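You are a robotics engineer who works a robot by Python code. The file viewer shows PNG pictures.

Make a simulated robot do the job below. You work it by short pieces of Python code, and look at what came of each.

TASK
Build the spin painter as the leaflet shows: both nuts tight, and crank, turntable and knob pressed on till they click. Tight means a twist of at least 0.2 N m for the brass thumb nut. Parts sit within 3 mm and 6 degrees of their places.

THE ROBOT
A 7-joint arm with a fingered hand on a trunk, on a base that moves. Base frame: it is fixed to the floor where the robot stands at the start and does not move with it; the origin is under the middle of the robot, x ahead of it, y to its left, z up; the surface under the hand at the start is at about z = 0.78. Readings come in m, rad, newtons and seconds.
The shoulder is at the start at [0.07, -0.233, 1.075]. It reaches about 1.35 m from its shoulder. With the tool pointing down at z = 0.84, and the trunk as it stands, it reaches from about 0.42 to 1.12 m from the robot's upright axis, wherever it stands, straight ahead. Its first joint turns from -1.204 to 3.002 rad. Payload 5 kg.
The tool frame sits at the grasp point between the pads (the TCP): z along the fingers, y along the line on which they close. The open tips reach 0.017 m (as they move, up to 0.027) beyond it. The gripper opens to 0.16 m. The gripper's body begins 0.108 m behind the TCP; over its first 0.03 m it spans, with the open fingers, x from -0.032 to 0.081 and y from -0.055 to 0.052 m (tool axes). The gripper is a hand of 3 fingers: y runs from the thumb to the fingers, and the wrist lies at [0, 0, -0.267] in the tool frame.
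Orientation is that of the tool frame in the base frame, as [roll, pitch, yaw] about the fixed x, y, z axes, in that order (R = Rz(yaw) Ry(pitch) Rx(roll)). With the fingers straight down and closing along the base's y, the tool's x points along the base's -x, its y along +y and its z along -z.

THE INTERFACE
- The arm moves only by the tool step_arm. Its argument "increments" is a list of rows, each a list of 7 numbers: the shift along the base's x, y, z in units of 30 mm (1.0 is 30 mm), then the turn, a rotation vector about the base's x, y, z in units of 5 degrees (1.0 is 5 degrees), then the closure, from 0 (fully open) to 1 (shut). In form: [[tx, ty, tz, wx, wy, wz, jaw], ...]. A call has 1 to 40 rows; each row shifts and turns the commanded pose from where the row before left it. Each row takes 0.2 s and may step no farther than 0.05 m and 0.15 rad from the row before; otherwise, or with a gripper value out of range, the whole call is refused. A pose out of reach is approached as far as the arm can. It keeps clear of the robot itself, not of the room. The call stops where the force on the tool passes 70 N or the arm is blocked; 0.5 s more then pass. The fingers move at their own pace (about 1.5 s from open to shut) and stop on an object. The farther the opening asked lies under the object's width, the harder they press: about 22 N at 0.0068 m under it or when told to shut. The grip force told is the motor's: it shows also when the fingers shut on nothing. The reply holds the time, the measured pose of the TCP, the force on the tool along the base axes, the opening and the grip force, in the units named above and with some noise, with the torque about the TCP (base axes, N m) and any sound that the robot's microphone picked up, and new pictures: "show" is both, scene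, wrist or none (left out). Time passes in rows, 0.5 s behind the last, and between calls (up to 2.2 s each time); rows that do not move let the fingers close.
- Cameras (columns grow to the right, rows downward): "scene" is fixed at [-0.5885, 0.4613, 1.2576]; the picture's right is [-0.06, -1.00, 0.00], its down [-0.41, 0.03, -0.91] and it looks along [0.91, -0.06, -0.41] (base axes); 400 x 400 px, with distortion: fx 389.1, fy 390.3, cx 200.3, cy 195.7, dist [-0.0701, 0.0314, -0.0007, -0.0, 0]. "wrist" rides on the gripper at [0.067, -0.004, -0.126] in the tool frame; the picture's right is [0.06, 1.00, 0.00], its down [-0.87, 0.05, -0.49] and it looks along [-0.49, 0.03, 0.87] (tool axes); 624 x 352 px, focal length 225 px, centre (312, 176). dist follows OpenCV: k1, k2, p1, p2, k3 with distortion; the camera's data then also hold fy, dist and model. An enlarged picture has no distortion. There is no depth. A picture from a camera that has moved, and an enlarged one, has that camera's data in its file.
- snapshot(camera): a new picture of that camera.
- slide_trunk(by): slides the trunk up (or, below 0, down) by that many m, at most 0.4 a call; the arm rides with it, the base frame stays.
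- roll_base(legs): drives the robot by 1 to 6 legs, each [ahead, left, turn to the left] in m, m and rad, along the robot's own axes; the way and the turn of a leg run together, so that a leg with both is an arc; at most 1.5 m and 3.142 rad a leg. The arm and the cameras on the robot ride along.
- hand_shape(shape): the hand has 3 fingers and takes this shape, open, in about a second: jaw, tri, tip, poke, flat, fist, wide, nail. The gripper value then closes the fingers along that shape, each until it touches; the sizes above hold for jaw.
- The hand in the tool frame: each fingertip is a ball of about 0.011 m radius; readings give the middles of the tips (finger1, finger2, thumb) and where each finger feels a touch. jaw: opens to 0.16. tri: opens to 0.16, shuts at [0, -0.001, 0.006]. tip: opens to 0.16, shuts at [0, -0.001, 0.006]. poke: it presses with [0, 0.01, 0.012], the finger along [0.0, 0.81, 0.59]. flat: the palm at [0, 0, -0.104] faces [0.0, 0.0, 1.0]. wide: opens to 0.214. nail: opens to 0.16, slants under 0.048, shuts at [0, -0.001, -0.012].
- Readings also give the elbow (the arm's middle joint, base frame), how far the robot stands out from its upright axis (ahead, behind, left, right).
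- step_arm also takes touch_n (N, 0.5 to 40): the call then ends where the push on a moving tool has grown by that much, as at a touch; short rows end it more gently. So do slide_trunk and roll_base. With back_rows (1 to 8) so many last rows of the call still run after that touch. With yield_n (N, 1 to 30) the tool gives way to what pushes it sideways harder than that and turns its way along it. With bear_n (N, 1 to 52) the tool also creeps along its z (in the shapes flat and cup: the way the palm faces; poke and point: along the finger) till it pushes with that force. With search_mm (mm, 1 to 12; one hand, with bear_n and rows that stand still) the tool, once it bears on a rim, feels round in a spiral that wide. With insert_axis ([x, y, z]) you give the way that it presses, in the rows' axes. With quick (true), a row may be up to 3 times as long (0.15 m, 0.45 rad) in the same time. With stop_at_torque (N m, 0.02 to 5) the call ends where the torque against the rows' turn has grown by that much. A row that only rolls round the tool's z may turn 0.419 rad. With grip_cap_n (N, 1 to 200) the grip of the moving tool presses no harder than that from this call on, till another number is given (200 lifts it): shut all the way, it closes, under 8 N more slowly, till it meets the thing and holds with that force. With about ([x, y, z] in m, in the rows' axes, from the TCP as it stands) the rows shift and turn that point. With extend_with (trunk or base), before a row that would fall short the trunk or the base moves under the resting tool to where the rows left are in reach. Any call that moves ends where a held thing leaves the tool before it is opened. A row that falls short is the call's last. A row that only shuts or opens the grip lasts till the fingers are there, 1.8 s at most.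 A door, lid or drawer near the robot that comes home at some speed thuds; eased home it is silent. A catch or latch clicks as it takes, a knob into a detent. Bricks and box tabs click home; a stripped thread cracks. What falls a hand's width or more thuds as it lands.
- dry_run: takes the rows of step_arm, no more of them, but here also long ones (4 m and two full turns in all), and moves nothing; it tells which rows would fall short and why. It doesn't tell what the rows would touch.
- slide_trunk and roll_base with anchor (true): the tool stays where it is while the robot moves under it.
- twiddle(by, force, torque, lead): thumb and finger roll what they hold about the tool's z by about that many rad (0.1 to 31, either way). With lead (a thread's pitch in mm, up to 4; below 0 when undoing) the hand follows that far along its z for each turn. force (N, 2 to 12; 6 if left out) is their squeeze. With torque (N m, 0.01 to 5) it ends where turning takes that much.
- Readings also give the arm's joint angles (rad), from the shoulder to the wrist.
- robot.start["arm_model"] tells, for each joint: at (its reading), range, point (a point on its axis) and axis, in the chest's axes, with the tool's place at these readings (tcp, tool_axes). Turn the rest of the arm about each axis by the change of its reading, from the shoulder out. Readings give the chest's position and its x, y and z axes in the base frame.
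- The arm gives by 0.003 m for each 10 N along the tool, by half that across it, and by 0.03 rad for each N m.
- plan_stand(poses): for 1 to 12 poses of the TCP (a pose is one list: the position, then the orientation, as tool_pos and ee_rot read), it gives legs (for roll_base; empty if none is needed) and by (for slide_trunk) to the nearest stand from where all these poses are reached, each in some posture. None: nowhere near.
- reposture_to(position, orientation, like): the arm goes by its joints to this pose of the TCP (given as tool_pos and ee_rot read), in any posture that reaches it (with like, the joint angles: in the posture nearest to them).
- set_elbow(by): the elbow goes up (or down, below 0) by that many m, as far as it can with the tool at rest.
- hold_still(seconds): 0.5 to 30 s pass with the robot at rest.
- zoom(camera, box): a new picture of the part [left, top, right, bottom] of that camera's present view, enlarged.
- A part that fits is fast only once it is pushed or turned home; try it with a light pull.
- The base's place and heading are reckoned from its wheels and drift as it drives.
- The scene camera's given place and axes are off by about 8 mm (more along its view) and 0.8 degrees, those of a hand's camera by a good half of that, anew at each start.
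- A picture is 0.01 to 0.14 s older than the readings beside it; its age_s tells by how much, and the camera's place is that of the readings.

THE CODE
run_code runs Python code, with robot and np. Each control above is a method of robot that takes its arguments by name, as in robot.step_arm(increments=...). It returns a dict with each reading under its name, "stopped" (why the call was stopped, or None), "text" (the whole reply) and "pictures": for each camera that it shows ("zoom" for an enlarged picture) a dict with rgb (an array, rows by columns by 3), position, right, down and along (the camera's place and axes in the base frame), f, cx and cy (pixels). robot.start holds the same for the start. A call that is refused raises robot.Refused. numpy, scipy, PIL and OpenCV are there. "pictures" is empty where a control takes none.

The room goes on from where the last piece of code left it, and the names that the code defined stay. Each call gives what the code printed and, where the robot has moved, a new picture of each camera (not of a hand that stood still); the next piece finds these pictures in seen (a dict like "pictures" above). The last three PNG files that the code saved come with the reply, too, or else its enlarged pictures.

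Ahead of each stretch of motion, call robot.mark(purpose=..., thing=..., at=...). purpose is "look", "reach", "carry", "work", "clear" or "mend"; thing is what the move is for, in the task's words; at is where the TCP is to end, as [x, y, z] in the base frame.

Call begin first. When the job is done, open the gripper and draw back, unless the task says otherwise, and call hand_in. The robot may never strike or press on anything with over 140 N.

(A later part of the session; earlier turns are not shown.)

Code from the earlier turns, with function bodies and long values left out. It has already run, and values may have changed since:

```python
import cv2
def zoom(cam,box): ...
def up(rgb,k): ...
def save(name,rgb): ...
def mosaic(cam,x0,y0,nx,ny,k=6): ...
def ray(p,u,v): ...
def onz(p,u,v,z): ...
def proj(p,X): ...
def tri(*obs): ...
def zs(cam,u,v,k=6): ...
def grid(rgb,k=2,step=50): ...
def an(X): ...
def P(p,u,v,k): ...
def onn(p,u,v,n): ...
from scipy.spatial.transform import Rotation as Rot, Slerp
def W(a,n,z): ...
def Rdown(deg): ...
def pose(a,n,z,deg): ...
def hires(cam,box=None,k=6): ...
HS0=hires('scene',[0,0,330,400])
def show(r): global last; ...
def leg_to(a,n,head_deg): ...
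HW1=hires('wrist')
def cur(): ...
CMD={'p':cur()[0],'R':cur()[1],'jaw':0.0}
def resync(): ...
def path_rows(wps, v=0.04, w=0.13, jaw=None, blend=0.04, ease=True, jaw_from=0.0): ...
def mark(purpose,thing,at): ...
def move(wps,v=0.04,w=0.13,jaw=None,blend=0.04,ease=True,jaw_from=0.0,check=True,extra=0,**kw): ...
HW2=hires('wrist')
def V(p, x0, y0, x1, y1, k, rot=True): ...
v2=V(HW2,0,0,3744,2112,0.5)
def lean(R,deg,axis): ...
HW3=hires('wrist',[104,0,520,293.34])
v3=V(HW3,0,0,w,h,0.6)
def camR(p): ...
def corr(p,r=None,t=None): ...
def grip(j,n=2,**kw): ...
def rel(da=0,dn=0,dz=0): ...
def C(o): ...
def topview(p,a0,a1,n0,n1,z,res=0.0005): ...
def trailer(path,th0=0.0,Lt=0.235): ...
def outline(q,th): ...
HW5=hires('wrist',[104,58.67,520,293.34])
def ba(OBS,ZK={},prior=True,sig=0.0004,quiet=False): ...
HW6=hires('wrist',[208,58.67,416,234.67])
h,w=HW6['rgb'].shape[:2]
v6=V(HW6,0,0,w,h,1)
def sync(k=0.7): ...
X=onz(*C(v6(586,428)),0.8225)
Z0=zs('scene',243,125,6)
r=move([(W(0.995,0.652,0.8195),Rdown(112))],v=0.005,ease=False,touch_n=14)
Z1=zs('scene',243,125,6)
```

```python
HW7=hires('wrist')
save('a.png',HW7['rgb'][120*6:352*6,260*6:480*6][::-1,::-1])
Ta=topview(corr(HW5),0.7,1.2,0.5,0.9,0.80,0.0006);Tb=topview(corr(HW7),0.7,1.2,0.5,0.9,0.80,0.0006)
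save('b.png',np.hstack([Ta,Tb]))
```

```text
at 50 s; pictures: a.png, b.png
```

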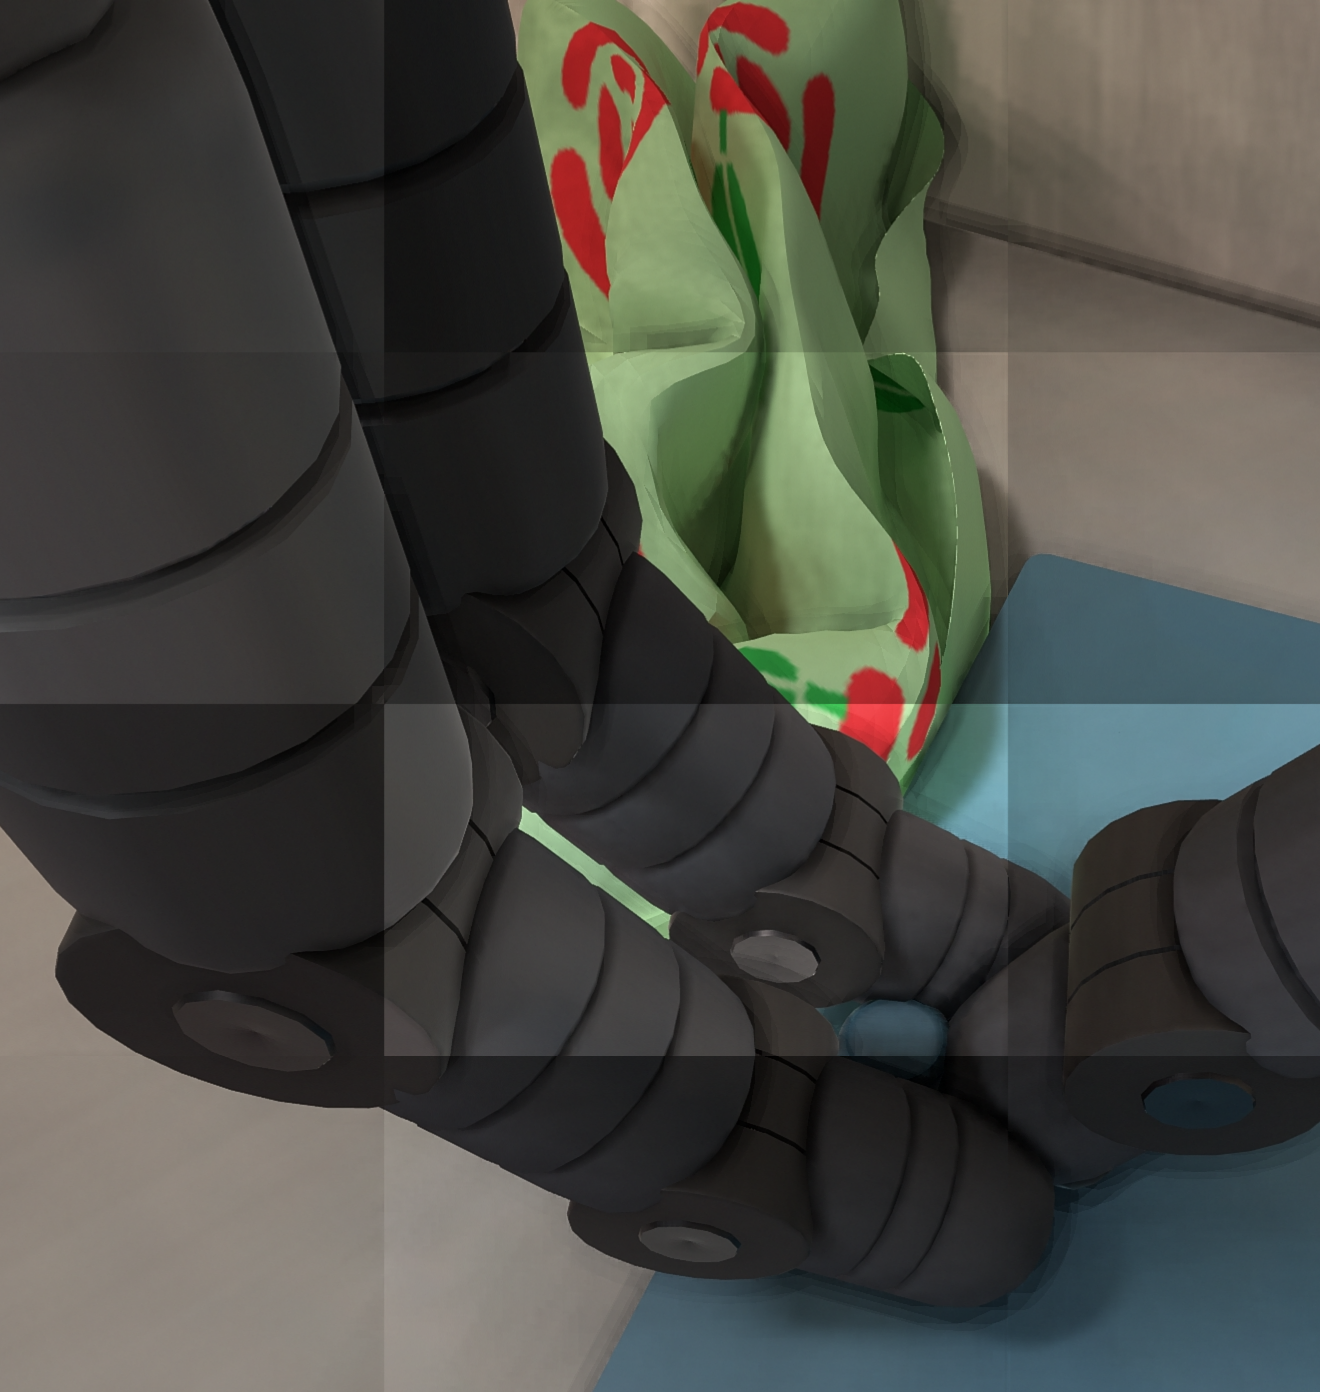

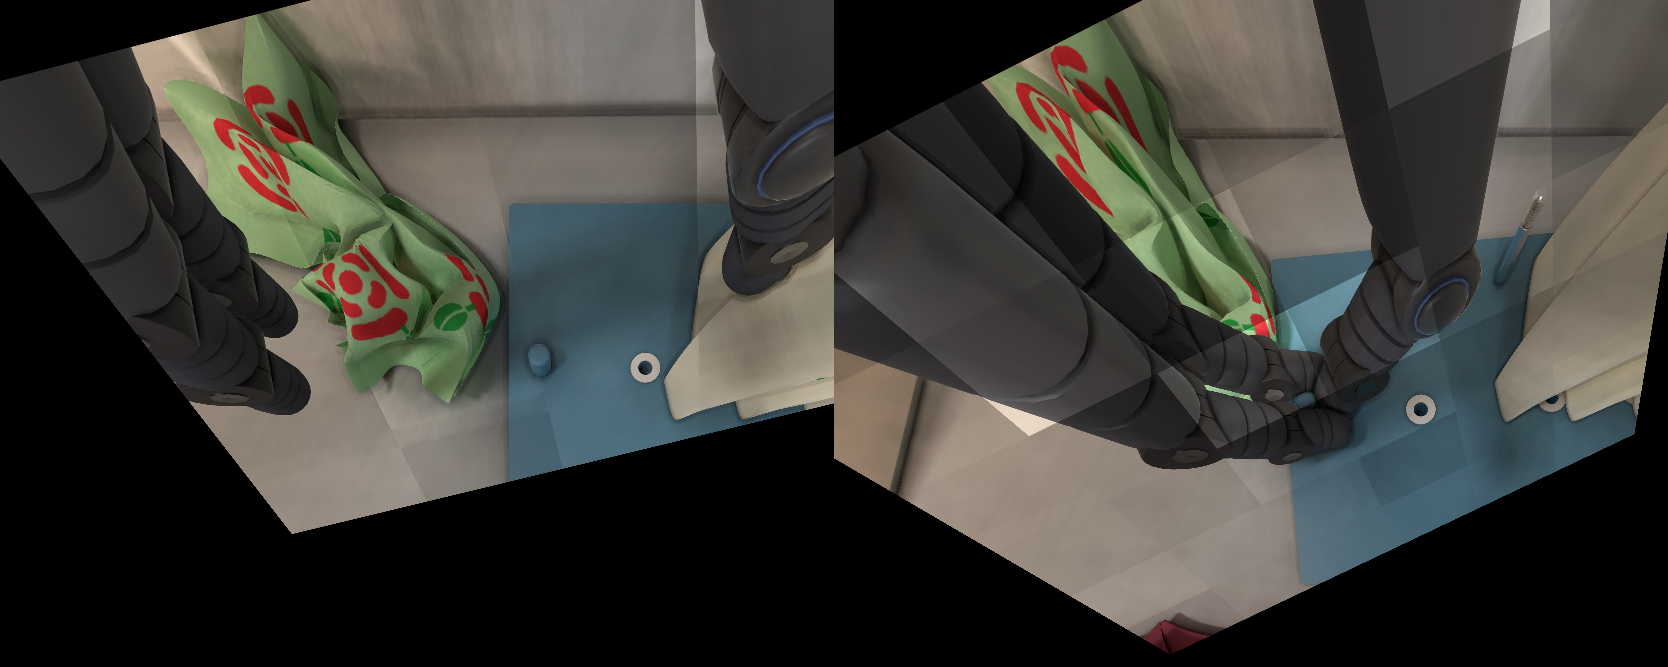

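```python
print('s1',0.7+(1420-834)*0.0006,0.9-409*0.0006,'BL',0.7+(1271-834)*0.0006,0.9-260*0.0006,'FL',0.7+(1300-834)*0.0006,0.9-583*0.0006,'s2',0.7+(1553-834)*0.0006,0.9-398*0.0006)
save('a.png',cv2.resize(HW7['rgb'],None,fx=0.45,fy=0.45,interpolation=cv2.INTER_AREA)[::-1,::-1])
# tray seen from above, from the earlier views
T=topview(corr(HW1),-0.35,0.22,0.24,0.74,0.80,0.0006);Ts=topview(HS0,-0.35,0.22,0.24,0.74,0.80,0.0006)
save('b.png',np.hstack([T,Ts]))
# box rim: two views
save('c.png',np.hstack([topview(corr(HW2),1.0,1.4,0.4,0.6,0.85,0.0005),topview(corr(HW3),1.0,1.4,0.4,0.6,0.85,0.0005)]))
print(an(onz(*C(v2(1050,572)),0.85)),an(onz(*C(v2(1300,432)),0.85)),an(onz(*C(v3(1190,5)),0.85)),an(onz(*C(v3(1135,175)),0.781)),an(onz(*C(v3(1430,572)),0.781)))
```

```text
s1 1.0515999999999999 0.6546000000000001 BL 0.9621999999999999 0.744 FL 0.9795999999999999 0.5502 s2 1.1314 0.6612
[1.1281 0.5131 0.85  ] [1.2663 0.5117 0.85  ] [1.3836 0.494  0.85  ] [1.3451 0.5082 0.781 ] [1.0943 0.5082 0.781 ]
at 50 s; pictures: a.png, b.png, c.png
```

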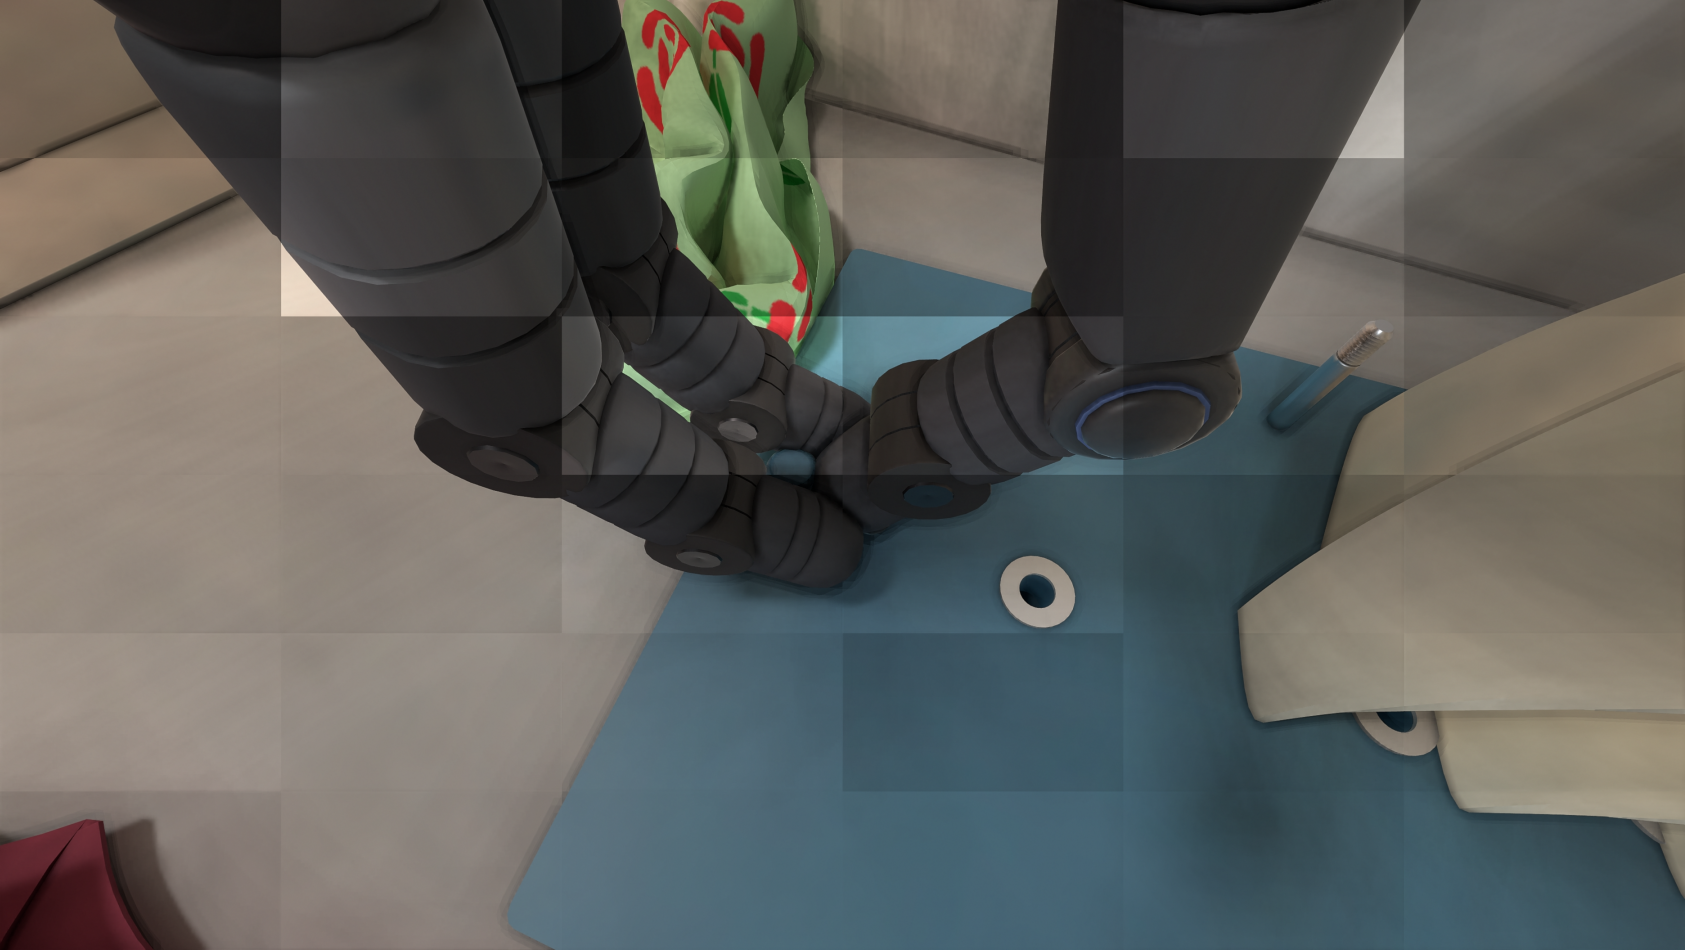

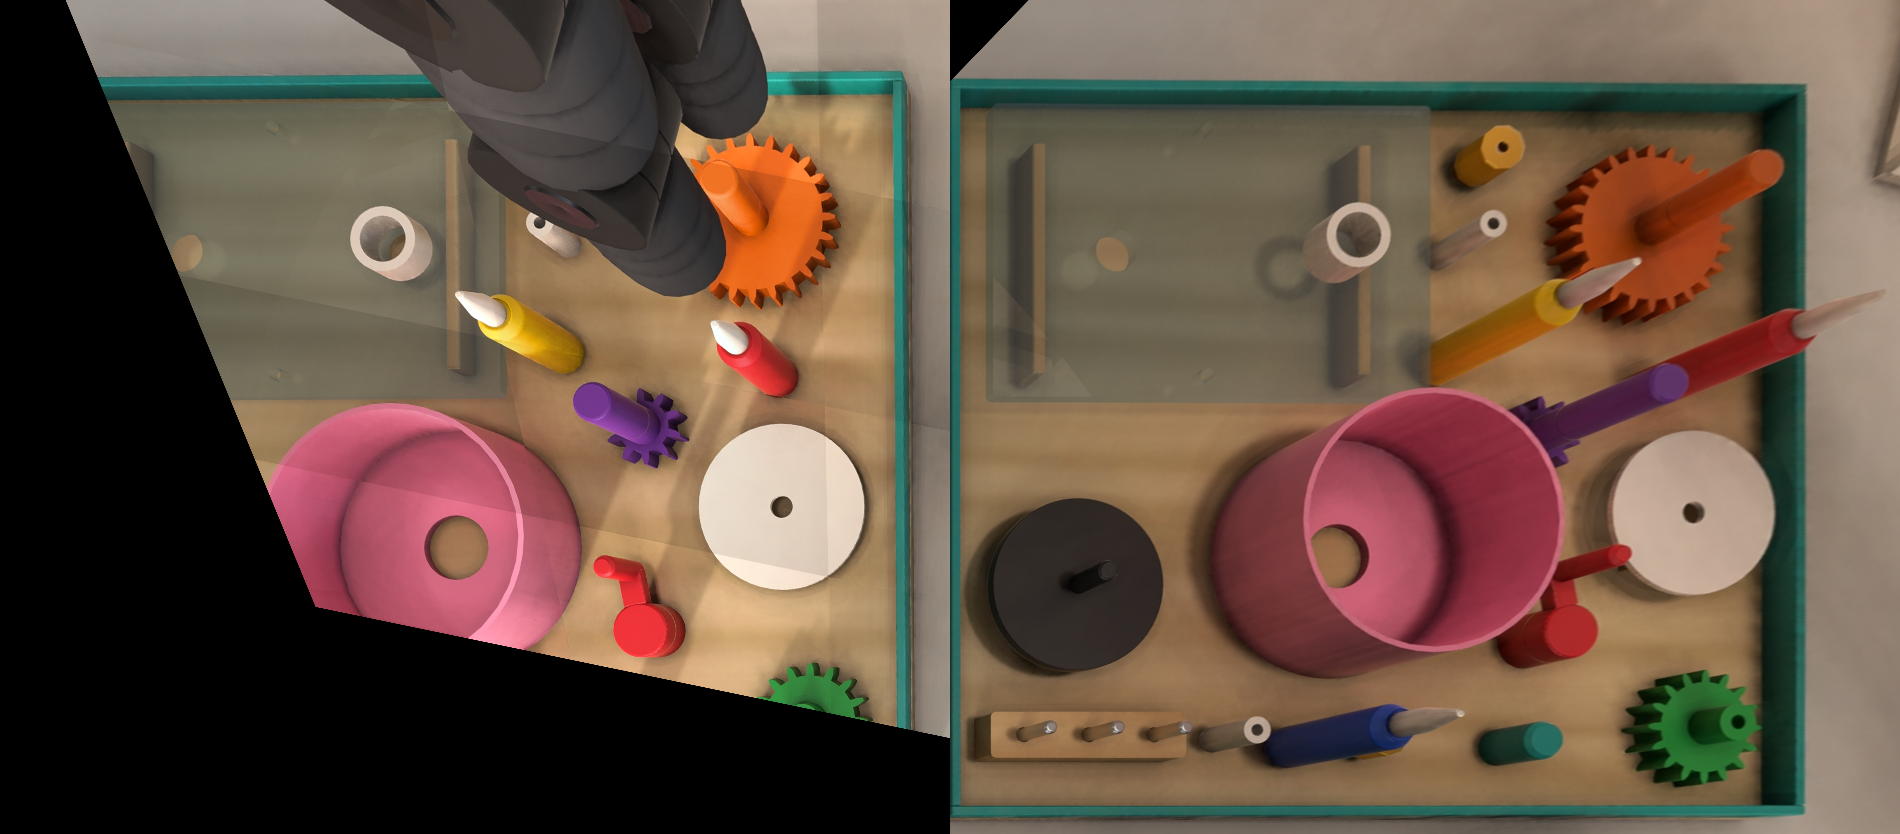

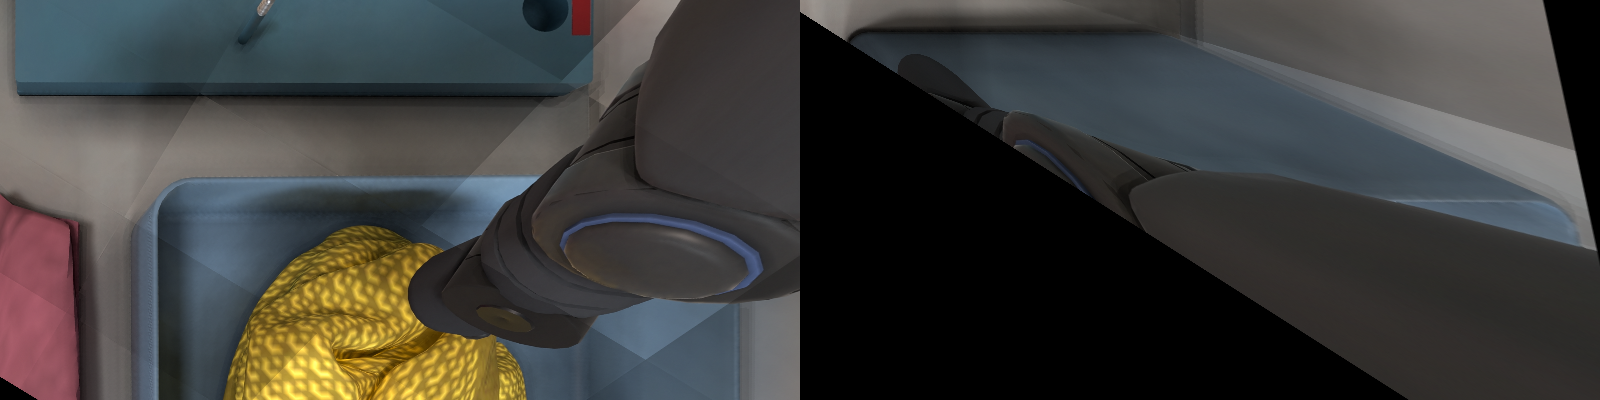

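```python
mark('carry','base plate',W(1.002,0.638,0.82))
r=move([(CMD['p']+W(0.007,-0.0145,0),None)],v=0.004,ease=False,touch_n=12)
mark('clear','base plate',W(1.002,0.638,0.87))
r=grip(0.8,1)
mark('reach','base plate',W(1.24,0.67,0.82))
r=move([(rel(0,0,0.06),None),(W(1.12,0.60,0.90),Rdown(100)),(W(1.24,0.655,0.885),Rdown(85))],jaw=0.6,blend=0.06)
r=show(robot.hand_shape(shape='tip'));CMD['jaw']=0;print(r['fingertips'])
HW8=hires('wrist')
save('a.png',cv2.resize(HW8['rgb'],None,fx=0.5,fy=0.5,interpolation=cv2.INTER_AREA)[::-1,::-1])
save('b.png',up(zs('scene',243,125,6)['rgb'],2))
```

```text
t 51.6 stop: None | tcp(a,n,z) [1.0023 0.6396 0.8186] z-axis [-0.003  0.003 -1.   ] look 112.0 | F [-2.4  5.6  1.1] T [ 0.01  0.   -0.05] w 0.0002 g 21.8
   q [2.091, 0.515, -2.183, 1.669, -1.189, 0.403, 0.449] elbow [1.2  0.27 1.31]
   >> joints allow a turn about the tool's z of: [2.618, -3.491]
   err mm [ 0.3  2.1 -0.9] deg 0.25
t 53.6 stop: None | tcp(a,n,z) [1.0027 0.6397 0.819 ] z-axis [-0.002  0.001 -1.   ] look 112.0 | F [-0.1 -0.2 -0.2] T [-0.   -0.01  0.04] w 0.0328 g 0.1
   q [2.089, 0.513, -2.183, 1.665, -1.19, 0.407, 0.447] elbow [1.2  0.27 1.31]
   >> mean force: [0.57, 1.03, 0.02] | joints allow a turn about the tool's z of: [2.618, -3.491]
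t 56.1 stop: None | tcp(a,n,z) [1.2407 0.6552 0.8847] z-axis [-0.005 -0.002 -1.   ] look 85.3 | F [ 0.2  0.2 -0.7] T [ 0.01 -0.    0.  ] w 0.0637 g 0.0
   q [2.135, 0.621, -2.297, 1.304, -1.332, 0.531, 0.4] elbow [1.24 0.22 1.31]
   >> joints allow a turn about the tool's z of: [2.618, -3.491]
   err mm [ 0.7  0.2 -0.3] deg 0.39
t 57.0 stop: None | tcp(a,n,z) [1.2405 0.6554 0.8844] z-axis [-0.003 -0.002 -1.   ] look 85.3 | F [-0.4 -0.2  0.8] T [-0.    0.03  0.02] w 0.1594 g 0.0
   q [2.136, 0.621, -2.297, 1.307, -1.33, 0.527, 0.401] elbow [1.24 0.22 1.31]
[[0.0151, 0.089, 0.007], [-0.0147, 0.0892, 0.0063], [-0.0005, -0.0876, 0.0063]]
at 57 s; pictures: scene, wrist, a.png, b.png
```

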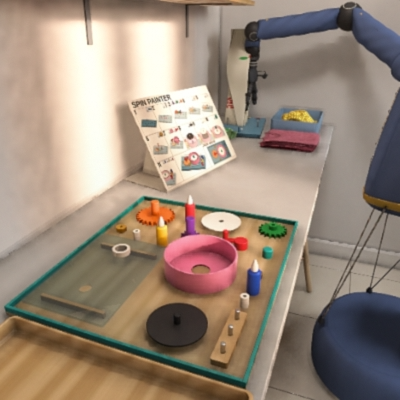

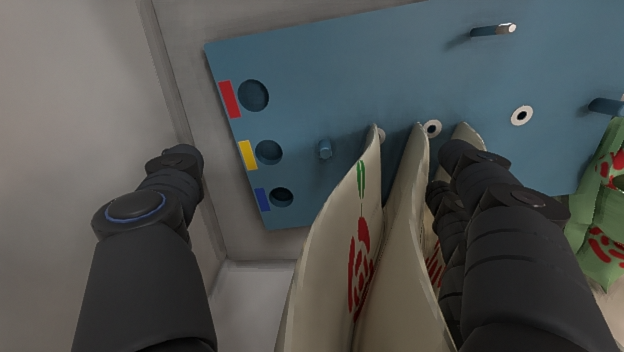

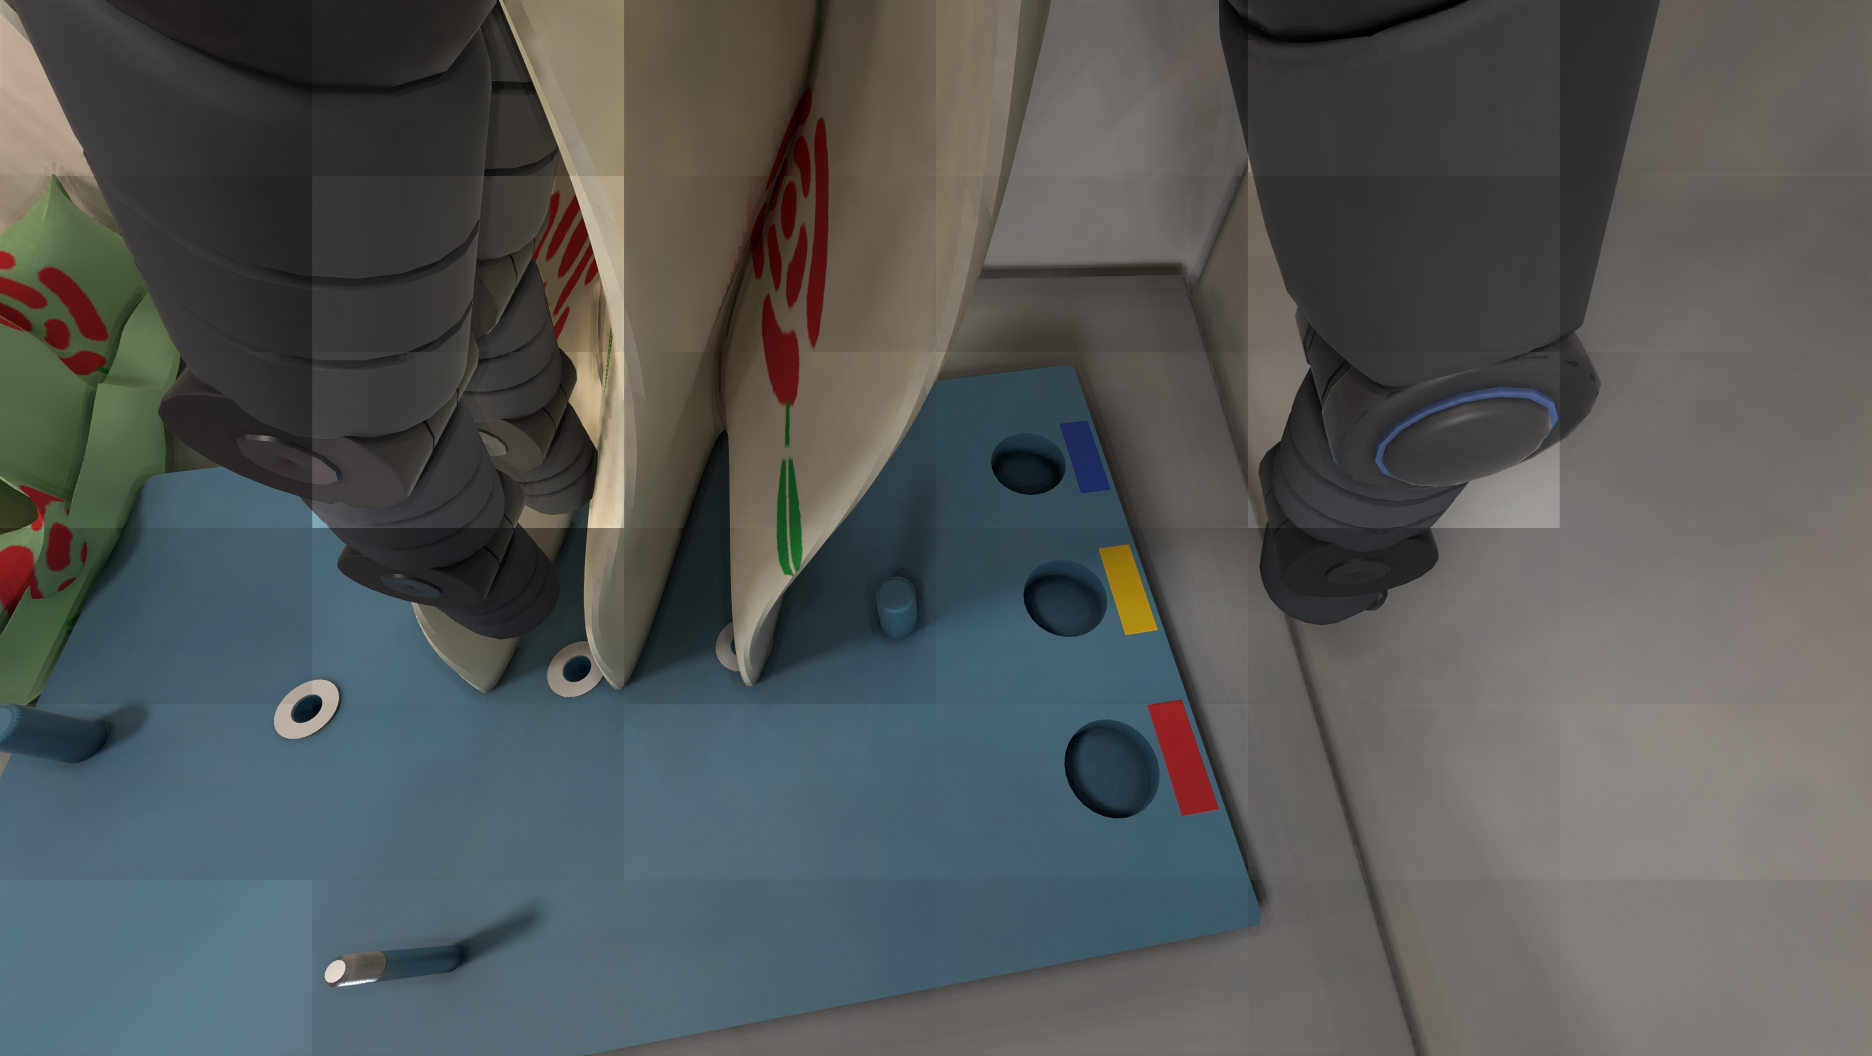

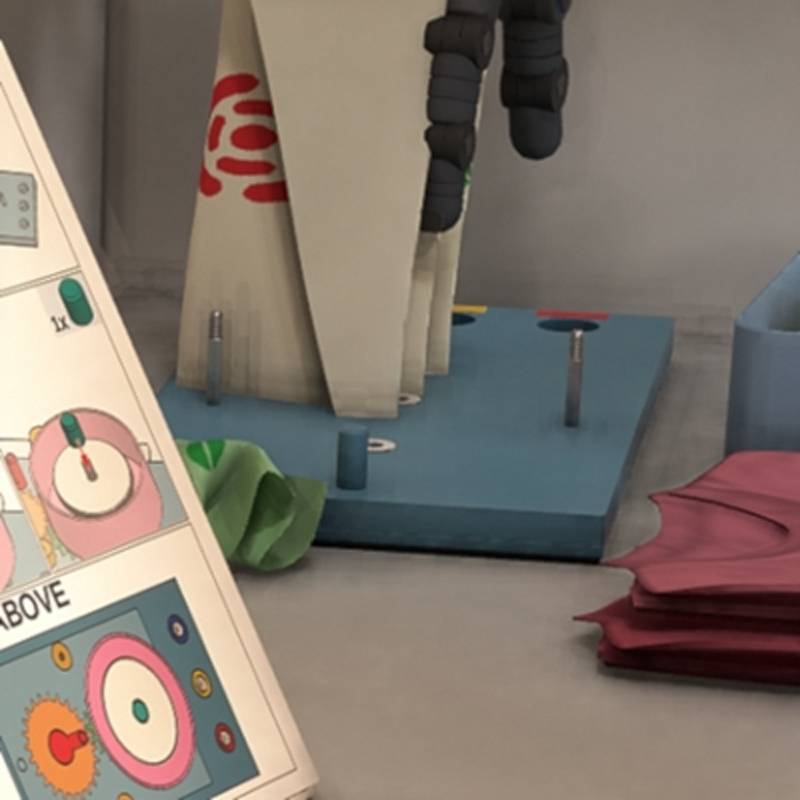

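```python
v8=V(HW8,0,0,3744,2112,0.5)
for n,q,z in [('s1',(307,709),.8005),('s2',(577,669),.8005),('post2',(896,596),.8225),('studT',(335,971),.837),('red',(1112,768),.8003),('yel',(1065,598),.8003),('blue',(1028,463),.8003),('FR',(1263,925),.8003),('BR',(1074,364),.8003),('c1',(487,692),.8003),('c2',(620,689),.8003),('c3',(750,686),.8003),('wall',(1350,830),.78),('wall',(1190,290),.78)]:
    print(n,an(onz(*C(v8(*q)),z)))
X=onz(*C(v8(896,596)),0.8225); sync()
r=move([(np.r_[X[:2],0.845],Rdown(85))],v=0.008,jaw=0.8,extra=2);print(r['fingertips'])
HW9=hires('wrist',[208,58.67,416,234.67]);save('a.png',HW9['rgb'][::-1,::-1])
```

```text
s1 [1.0575 0.6439 0.8005]
s2 [1.1355 0.6548 0.8005]
post2 [1.2354 0.668  0.8225]
studT [1.1204 0.579  0.837 ]
red [1.2975 0.6224 0.8003]
yel [1.29   0.6761 0.8003]
blue [1.2826 0.7304 0.8003]
FR [1.3313 0.5824 0.8003]
BR [1.3055 0.7788 0.8003]
c1 [1.1097 0.6481 0.8003]
c2 [1.15   0.6483 0.8003]
c3 [1.1897 0.6485 0.8003]
wall [1.3732 0.6063 0.78  ]
wall [1.3733 0.8443 0.78  ]
t 59.3 stop: None | tcp(a,n,z) [1.2344 0.668  0.8447] z-axis [ 0.005  0.003 -1.   ] look 84.8 | F [-0.5 -0.9 -0.2] T [-0.01 -0.02  0.01] w 0.0374 g 5.2
   q [2.086, 0.611, -2.297, 1.304, -1.281, 0.497, 0.443] elbow [1.24 0.23 1.29]
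   >> mean force: [0.32, -0.08, -0.27] | joints allow a turn about the tool's z of: [2.618, -3.491]
   err mm [-0.9 -0.1 -0.3] deg 0.4
[[0.0147, 0.0266, 0.0057], [-0.015, 0.0265, 0.0055], [0.0001, -0.0333, 0.0042]]
at 59 s; pictures: scene, wrist, a.png
```

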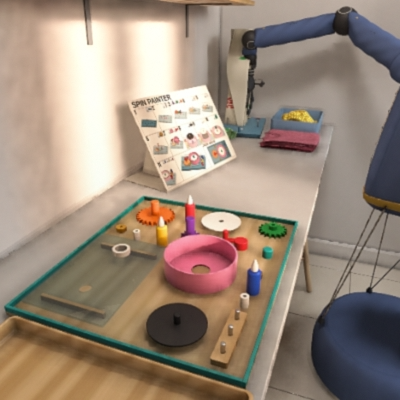

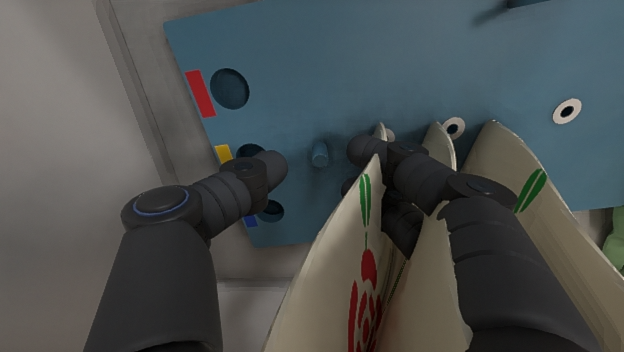

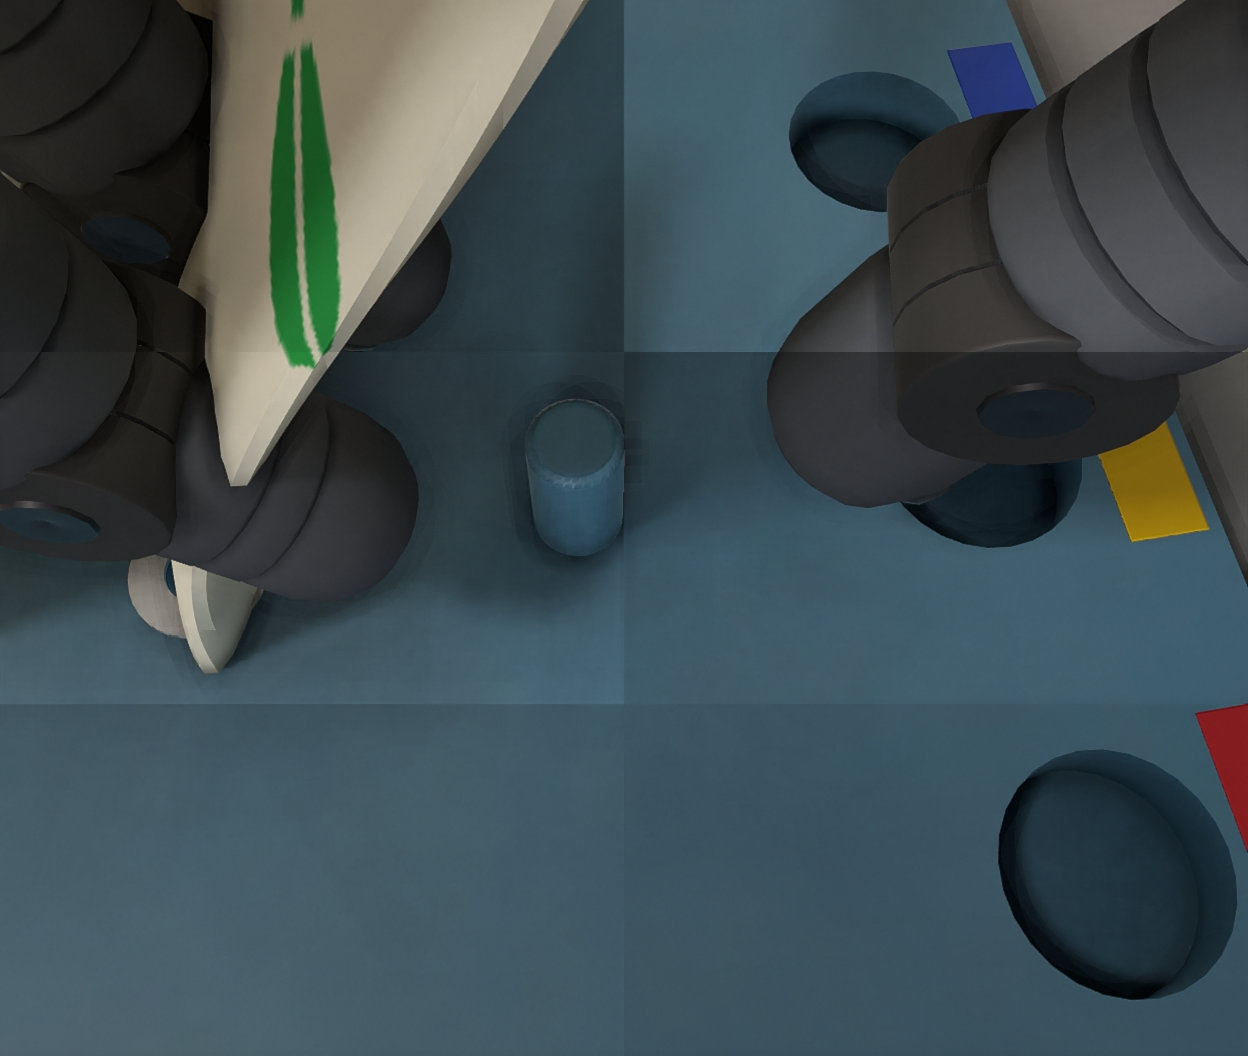

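```python
h,w=HW9['rgb'].shape[:2]; v9=V(HW9,0,0,w,h,1)
X=onz(*C(v9(574,438)),0.8225);print(an(X)); sync()
r=move([(np.r_[X[:2],0.820],Rdown(85))],v=0.008,jaw=0.85,ease=False)
r=grip(1.0,2,grip_cap_n=8);print(r['fingertips'])
save('a.png',zs('wrist',312,160,4)['rgb'][::-1,::-1])
```

```text
[1.2345 0.6679 0.8225]
t 60.6 stop: None | tcp(a,n,z) [1.2348 0.6686 0.8188] z-axis [ 0.    -0.002 -1.   ] look 85.3 | F [-0.9 -0.5 -0.1] T [ 0.03  0.   -0.03] w 0.0229 g 0.0
   q [2.056, 0.618, -2.292, 1.311, -1.262, 0.476, 0.445] elbow [1.24 0.24 1.27]
   >> joints allow a turn about the tool's z of: [2.618, -3.491]
   err mm [ 0.4  0.7 -1.2] deg 0.29
t 62.0 stop: None | tcp(a,n,z) [1.2351 0.6665 0.8195] z-axis [ 0.    -0.002 -1.   ] look 85.3 | F [3.3 0.9 0.3] T [-0.03  0.01  0.  ] w 0.0024 g 8.0
   q [2.056, 0.618, -2.292, 1.309, -1.26, 0.476, 0.445] elbow [1.24 0.24 1.27]
   >> mean force: [0.77, -0.42, 0.09] | touch: [-, [-0.0069, 0.0037, 0.0051], [-0.0008, -0.0043, 0.0039]] | joints allow a turn about the tool's z of: [2.618, -3.491]
[[0.015, 0.0047, 0.0043], [-0.0153, 0.0068, 0.0058], [0.0003, -0.013, 0.0044]]
at 62 s; pictures: scene, wrist, a.png
```

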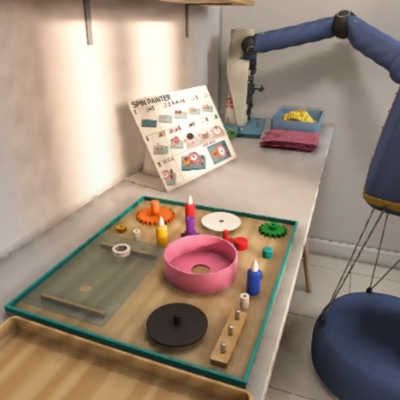

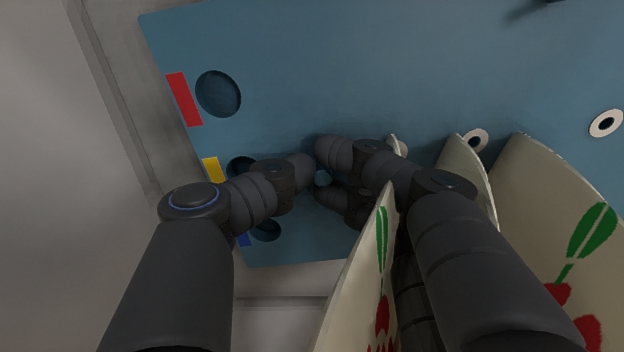

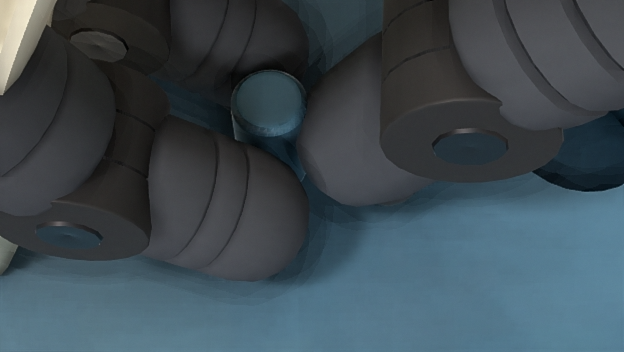

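```python
mark('carry','base plate',W(1.258,0.637,0.82))
sync()
r=move([(rel(0.002,-0.005,0),Rdown(108)),(W(1.259,0.635,0.8195),Rdown(118))],v=0.006,w=0.13,blend=0.0,ease=False,touch_n=15)
HW10=hires('wrist')
save('a.png',cv2.resize(HW10['rgb'],None,fx=0.5,fy=0.5,interpolation=cv2.INTER_AREA)[::-1,::-1])
save('b.png',up(zs('scene',243,125,6)['rgb'],2))
```

```text
t 64.5 stop: stopped in row 9: the held thing left the tool; the commanded pose is now the measured one | tcp(a,n,z) [1.2519 0.6435 0.8204] z-axis [-0.007  0.002 -1.   ] look 115.5 | F [ 0.9 -3.   0.7] T [0.01 0.02 0.05] w 0.0 g 8.2
   q [2.091, 0.663, -2.327, 1.361, -1.239, 0.476, -0.086] elbow [1.26 0.21 1.28]
   >> touch: [[0.0079, 0.0069, 0.0005], -, -] | joints allow a turn about the tool's z of: [3.142, -2.967] | stopped in row 9: the held thing left the tool; the commanded pose is now the measured one
   err mm [-7.1  8.5  0.9] deg 2.52
at 65 s; pictures: scene, wrist, a.png, b.png
```

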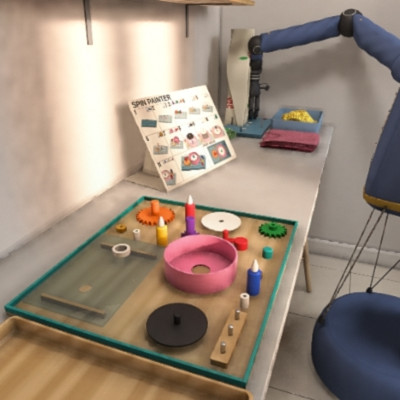

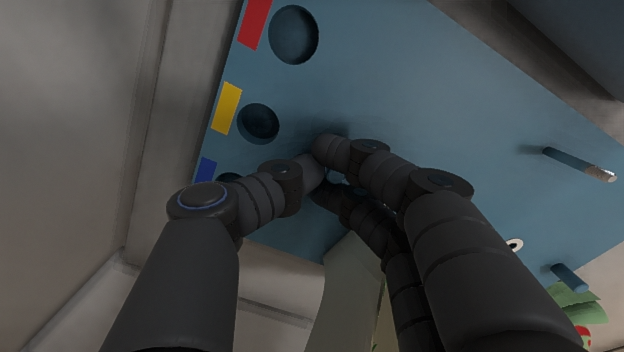

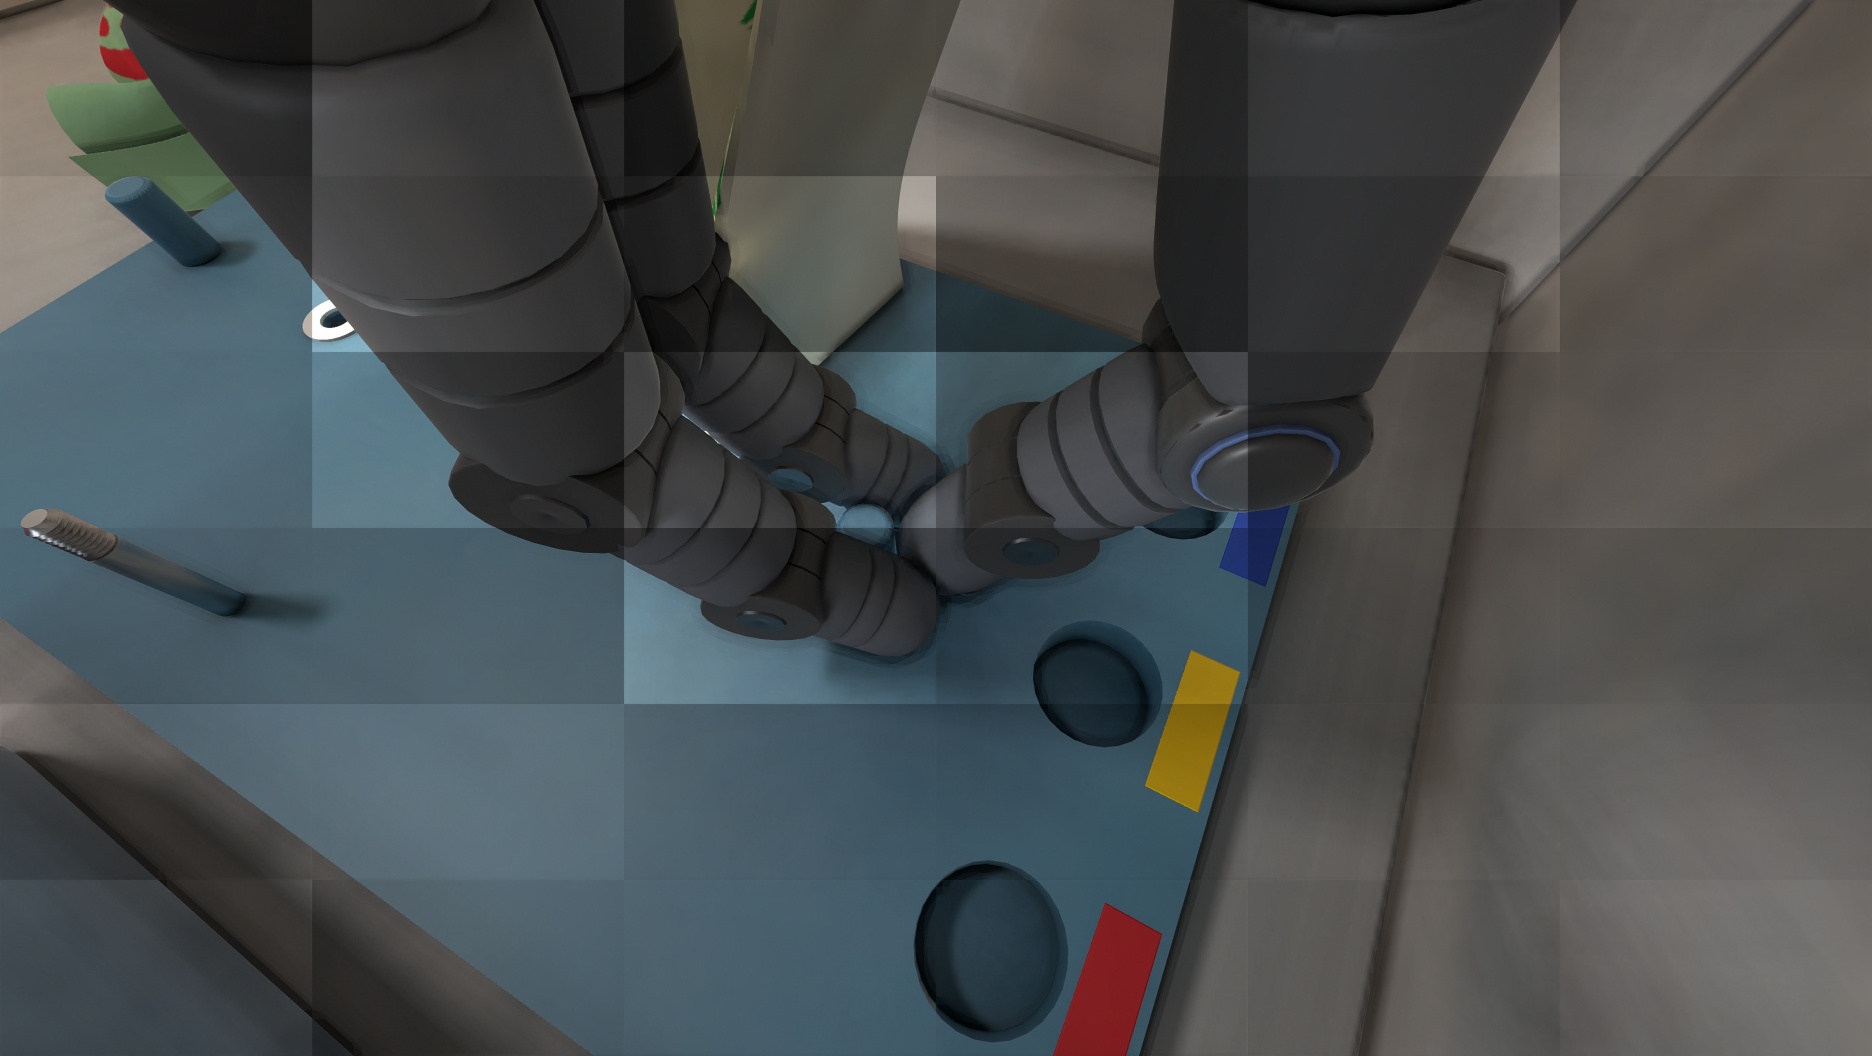

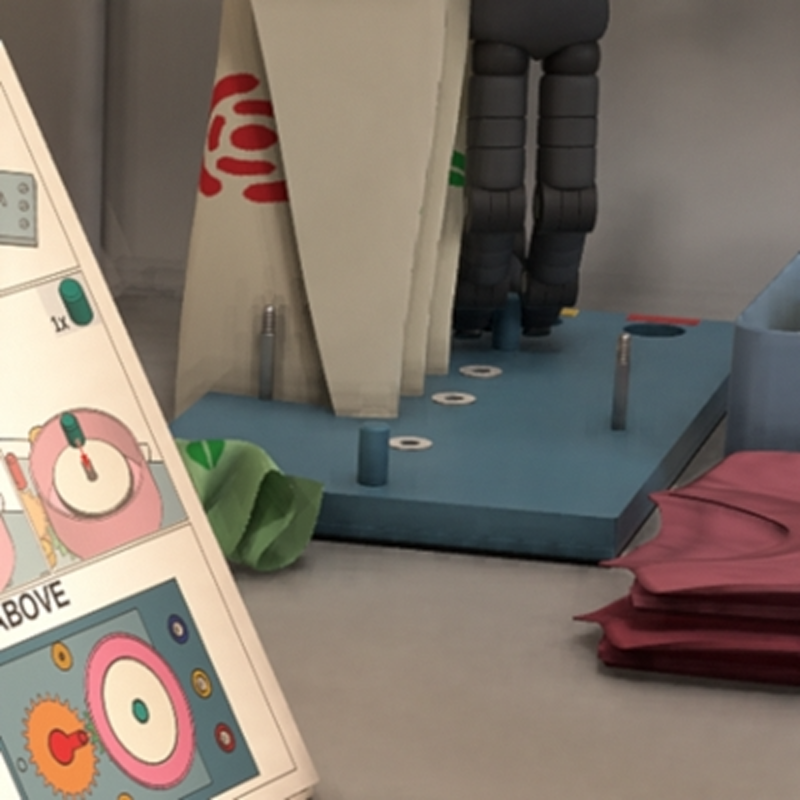

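```python
v10=V(HW10,0,0,3744,2112,0.5)
for n,q,z in [('s1',(335,319),.8005),('post1',(128,188),.8225),('post2',(865,524),.8225),('studT',(36,518),.837),('red',(991,951),.8003),('yel',(1097,683),.8003),('front',(0,620),.8003),('front',(590,1054),.8003),('back',(905,260),.8003),('box',(200,915),.781)]:
    print(n,an(onz(*C(v10(*q)),z)))
save('a.png',np.zeros((8,8,3),np.uint8))
```

```text
s1 [1.0668 0.6288 0.8005]
post1 [1.007  0.627  0.8225]
post2 [1.2447 0.6357 0.8225]
studT [1.1223 0.5588 0.837 ]
red [1.3015 0.5831 0.8003]
yel [1.2994 0.6367 0.8003]
front [1.0833 0.532  0.8003]
front [1.2503 0.5381 0.8003]
back [1.1968 0.7315 0.8003]
box [1.1597 0.5102 0.781 ]
at 65 s; pictures: a.png
```

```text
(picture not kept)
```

```python
mark('mend','base plate',W(1.248,0.651,0.8185))
r=move([(W(1.249,0.6385,0.8185),Rdown(93)),(W(1.2485,0.6515,0.8185),Rdown(90))],v=0.005,blend=0.0,ease=False)
mark('clear','base plate',W(1.0,0.58,0.93))
r=grip(0.85,1)
r=move([(rel(0,0,0.06),None),(W(1.13,0.59,0.93),Rdown(95))],blend=0.06,jaw=0.2,jaw_from=0.4)
HW11=hires('wrist')
save('a.png',cv2.resize(HW11['rgb'],None,fx=0.5,fy=0.5,interpolation=cv2.INTER_AREA)[::-1,::-1])
```

```text
t 66.3 stop: None | tcp(a,n,z) [1.249  0.6494 0.8185] z-axis [ 0.001 -0.004 -1.   ] look 90.1 | F [ 1.4 -6.2  1.2] T [-0.01 -0.    0.03] w 0.0 g 8.5
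   q [2.053, 0.66, -2.267, 1.328, -1.288, 0.45, 0.337] elbow [1.26 0.22 1.27]
   >> touch: [[0.0075, 0.0066, 0.0], -, -] | joints allow a turn about the tool's z of: [2.618, -3.316]
   err mm [ 0.5 -2.1  0. ] deg 0.25
t 68.8 stop: None | tcp(a,n,z) [1.2494 0.6496 0.8188] z-axis [-0.001  0.    -1.   ] look 89.9 | F [-0.2  0.5  0.4] T [ 0.03 -0.04 -0.01] w 0.0255 g 0.0
   q [2.054, 0.661, -2.265, 1.332, -1.288, 0.449, 0.339] elbow [1.26 0.22 1.27]
   >> mean force: [-0.17, -1.25, 0.05] | joints allow a turn about the tool's z of: [2.618, -3.316]
t 70.5 stop: None | tcp(a,n,z) [1.1308 0.5916 0.93  ] z-axis [ 0.006  0.007 -1.   ] look 94.8 | F [0.1 0.  0.9] T [-0.04  0.01  0.  ] w 0.1283 g 0.0
   q [2.262, 0.667, -2.232, 1.639, -1.342, 0.497, 0.506] elbow [1.25 0.17 1.35]
   >> joints allow a turn about the tool's z of: [2.443, -3.491]
   err mm [ 0.8  1.6 -0. ] deg 0.56
at 71 s; pictures: scene, wrist, a.png
```

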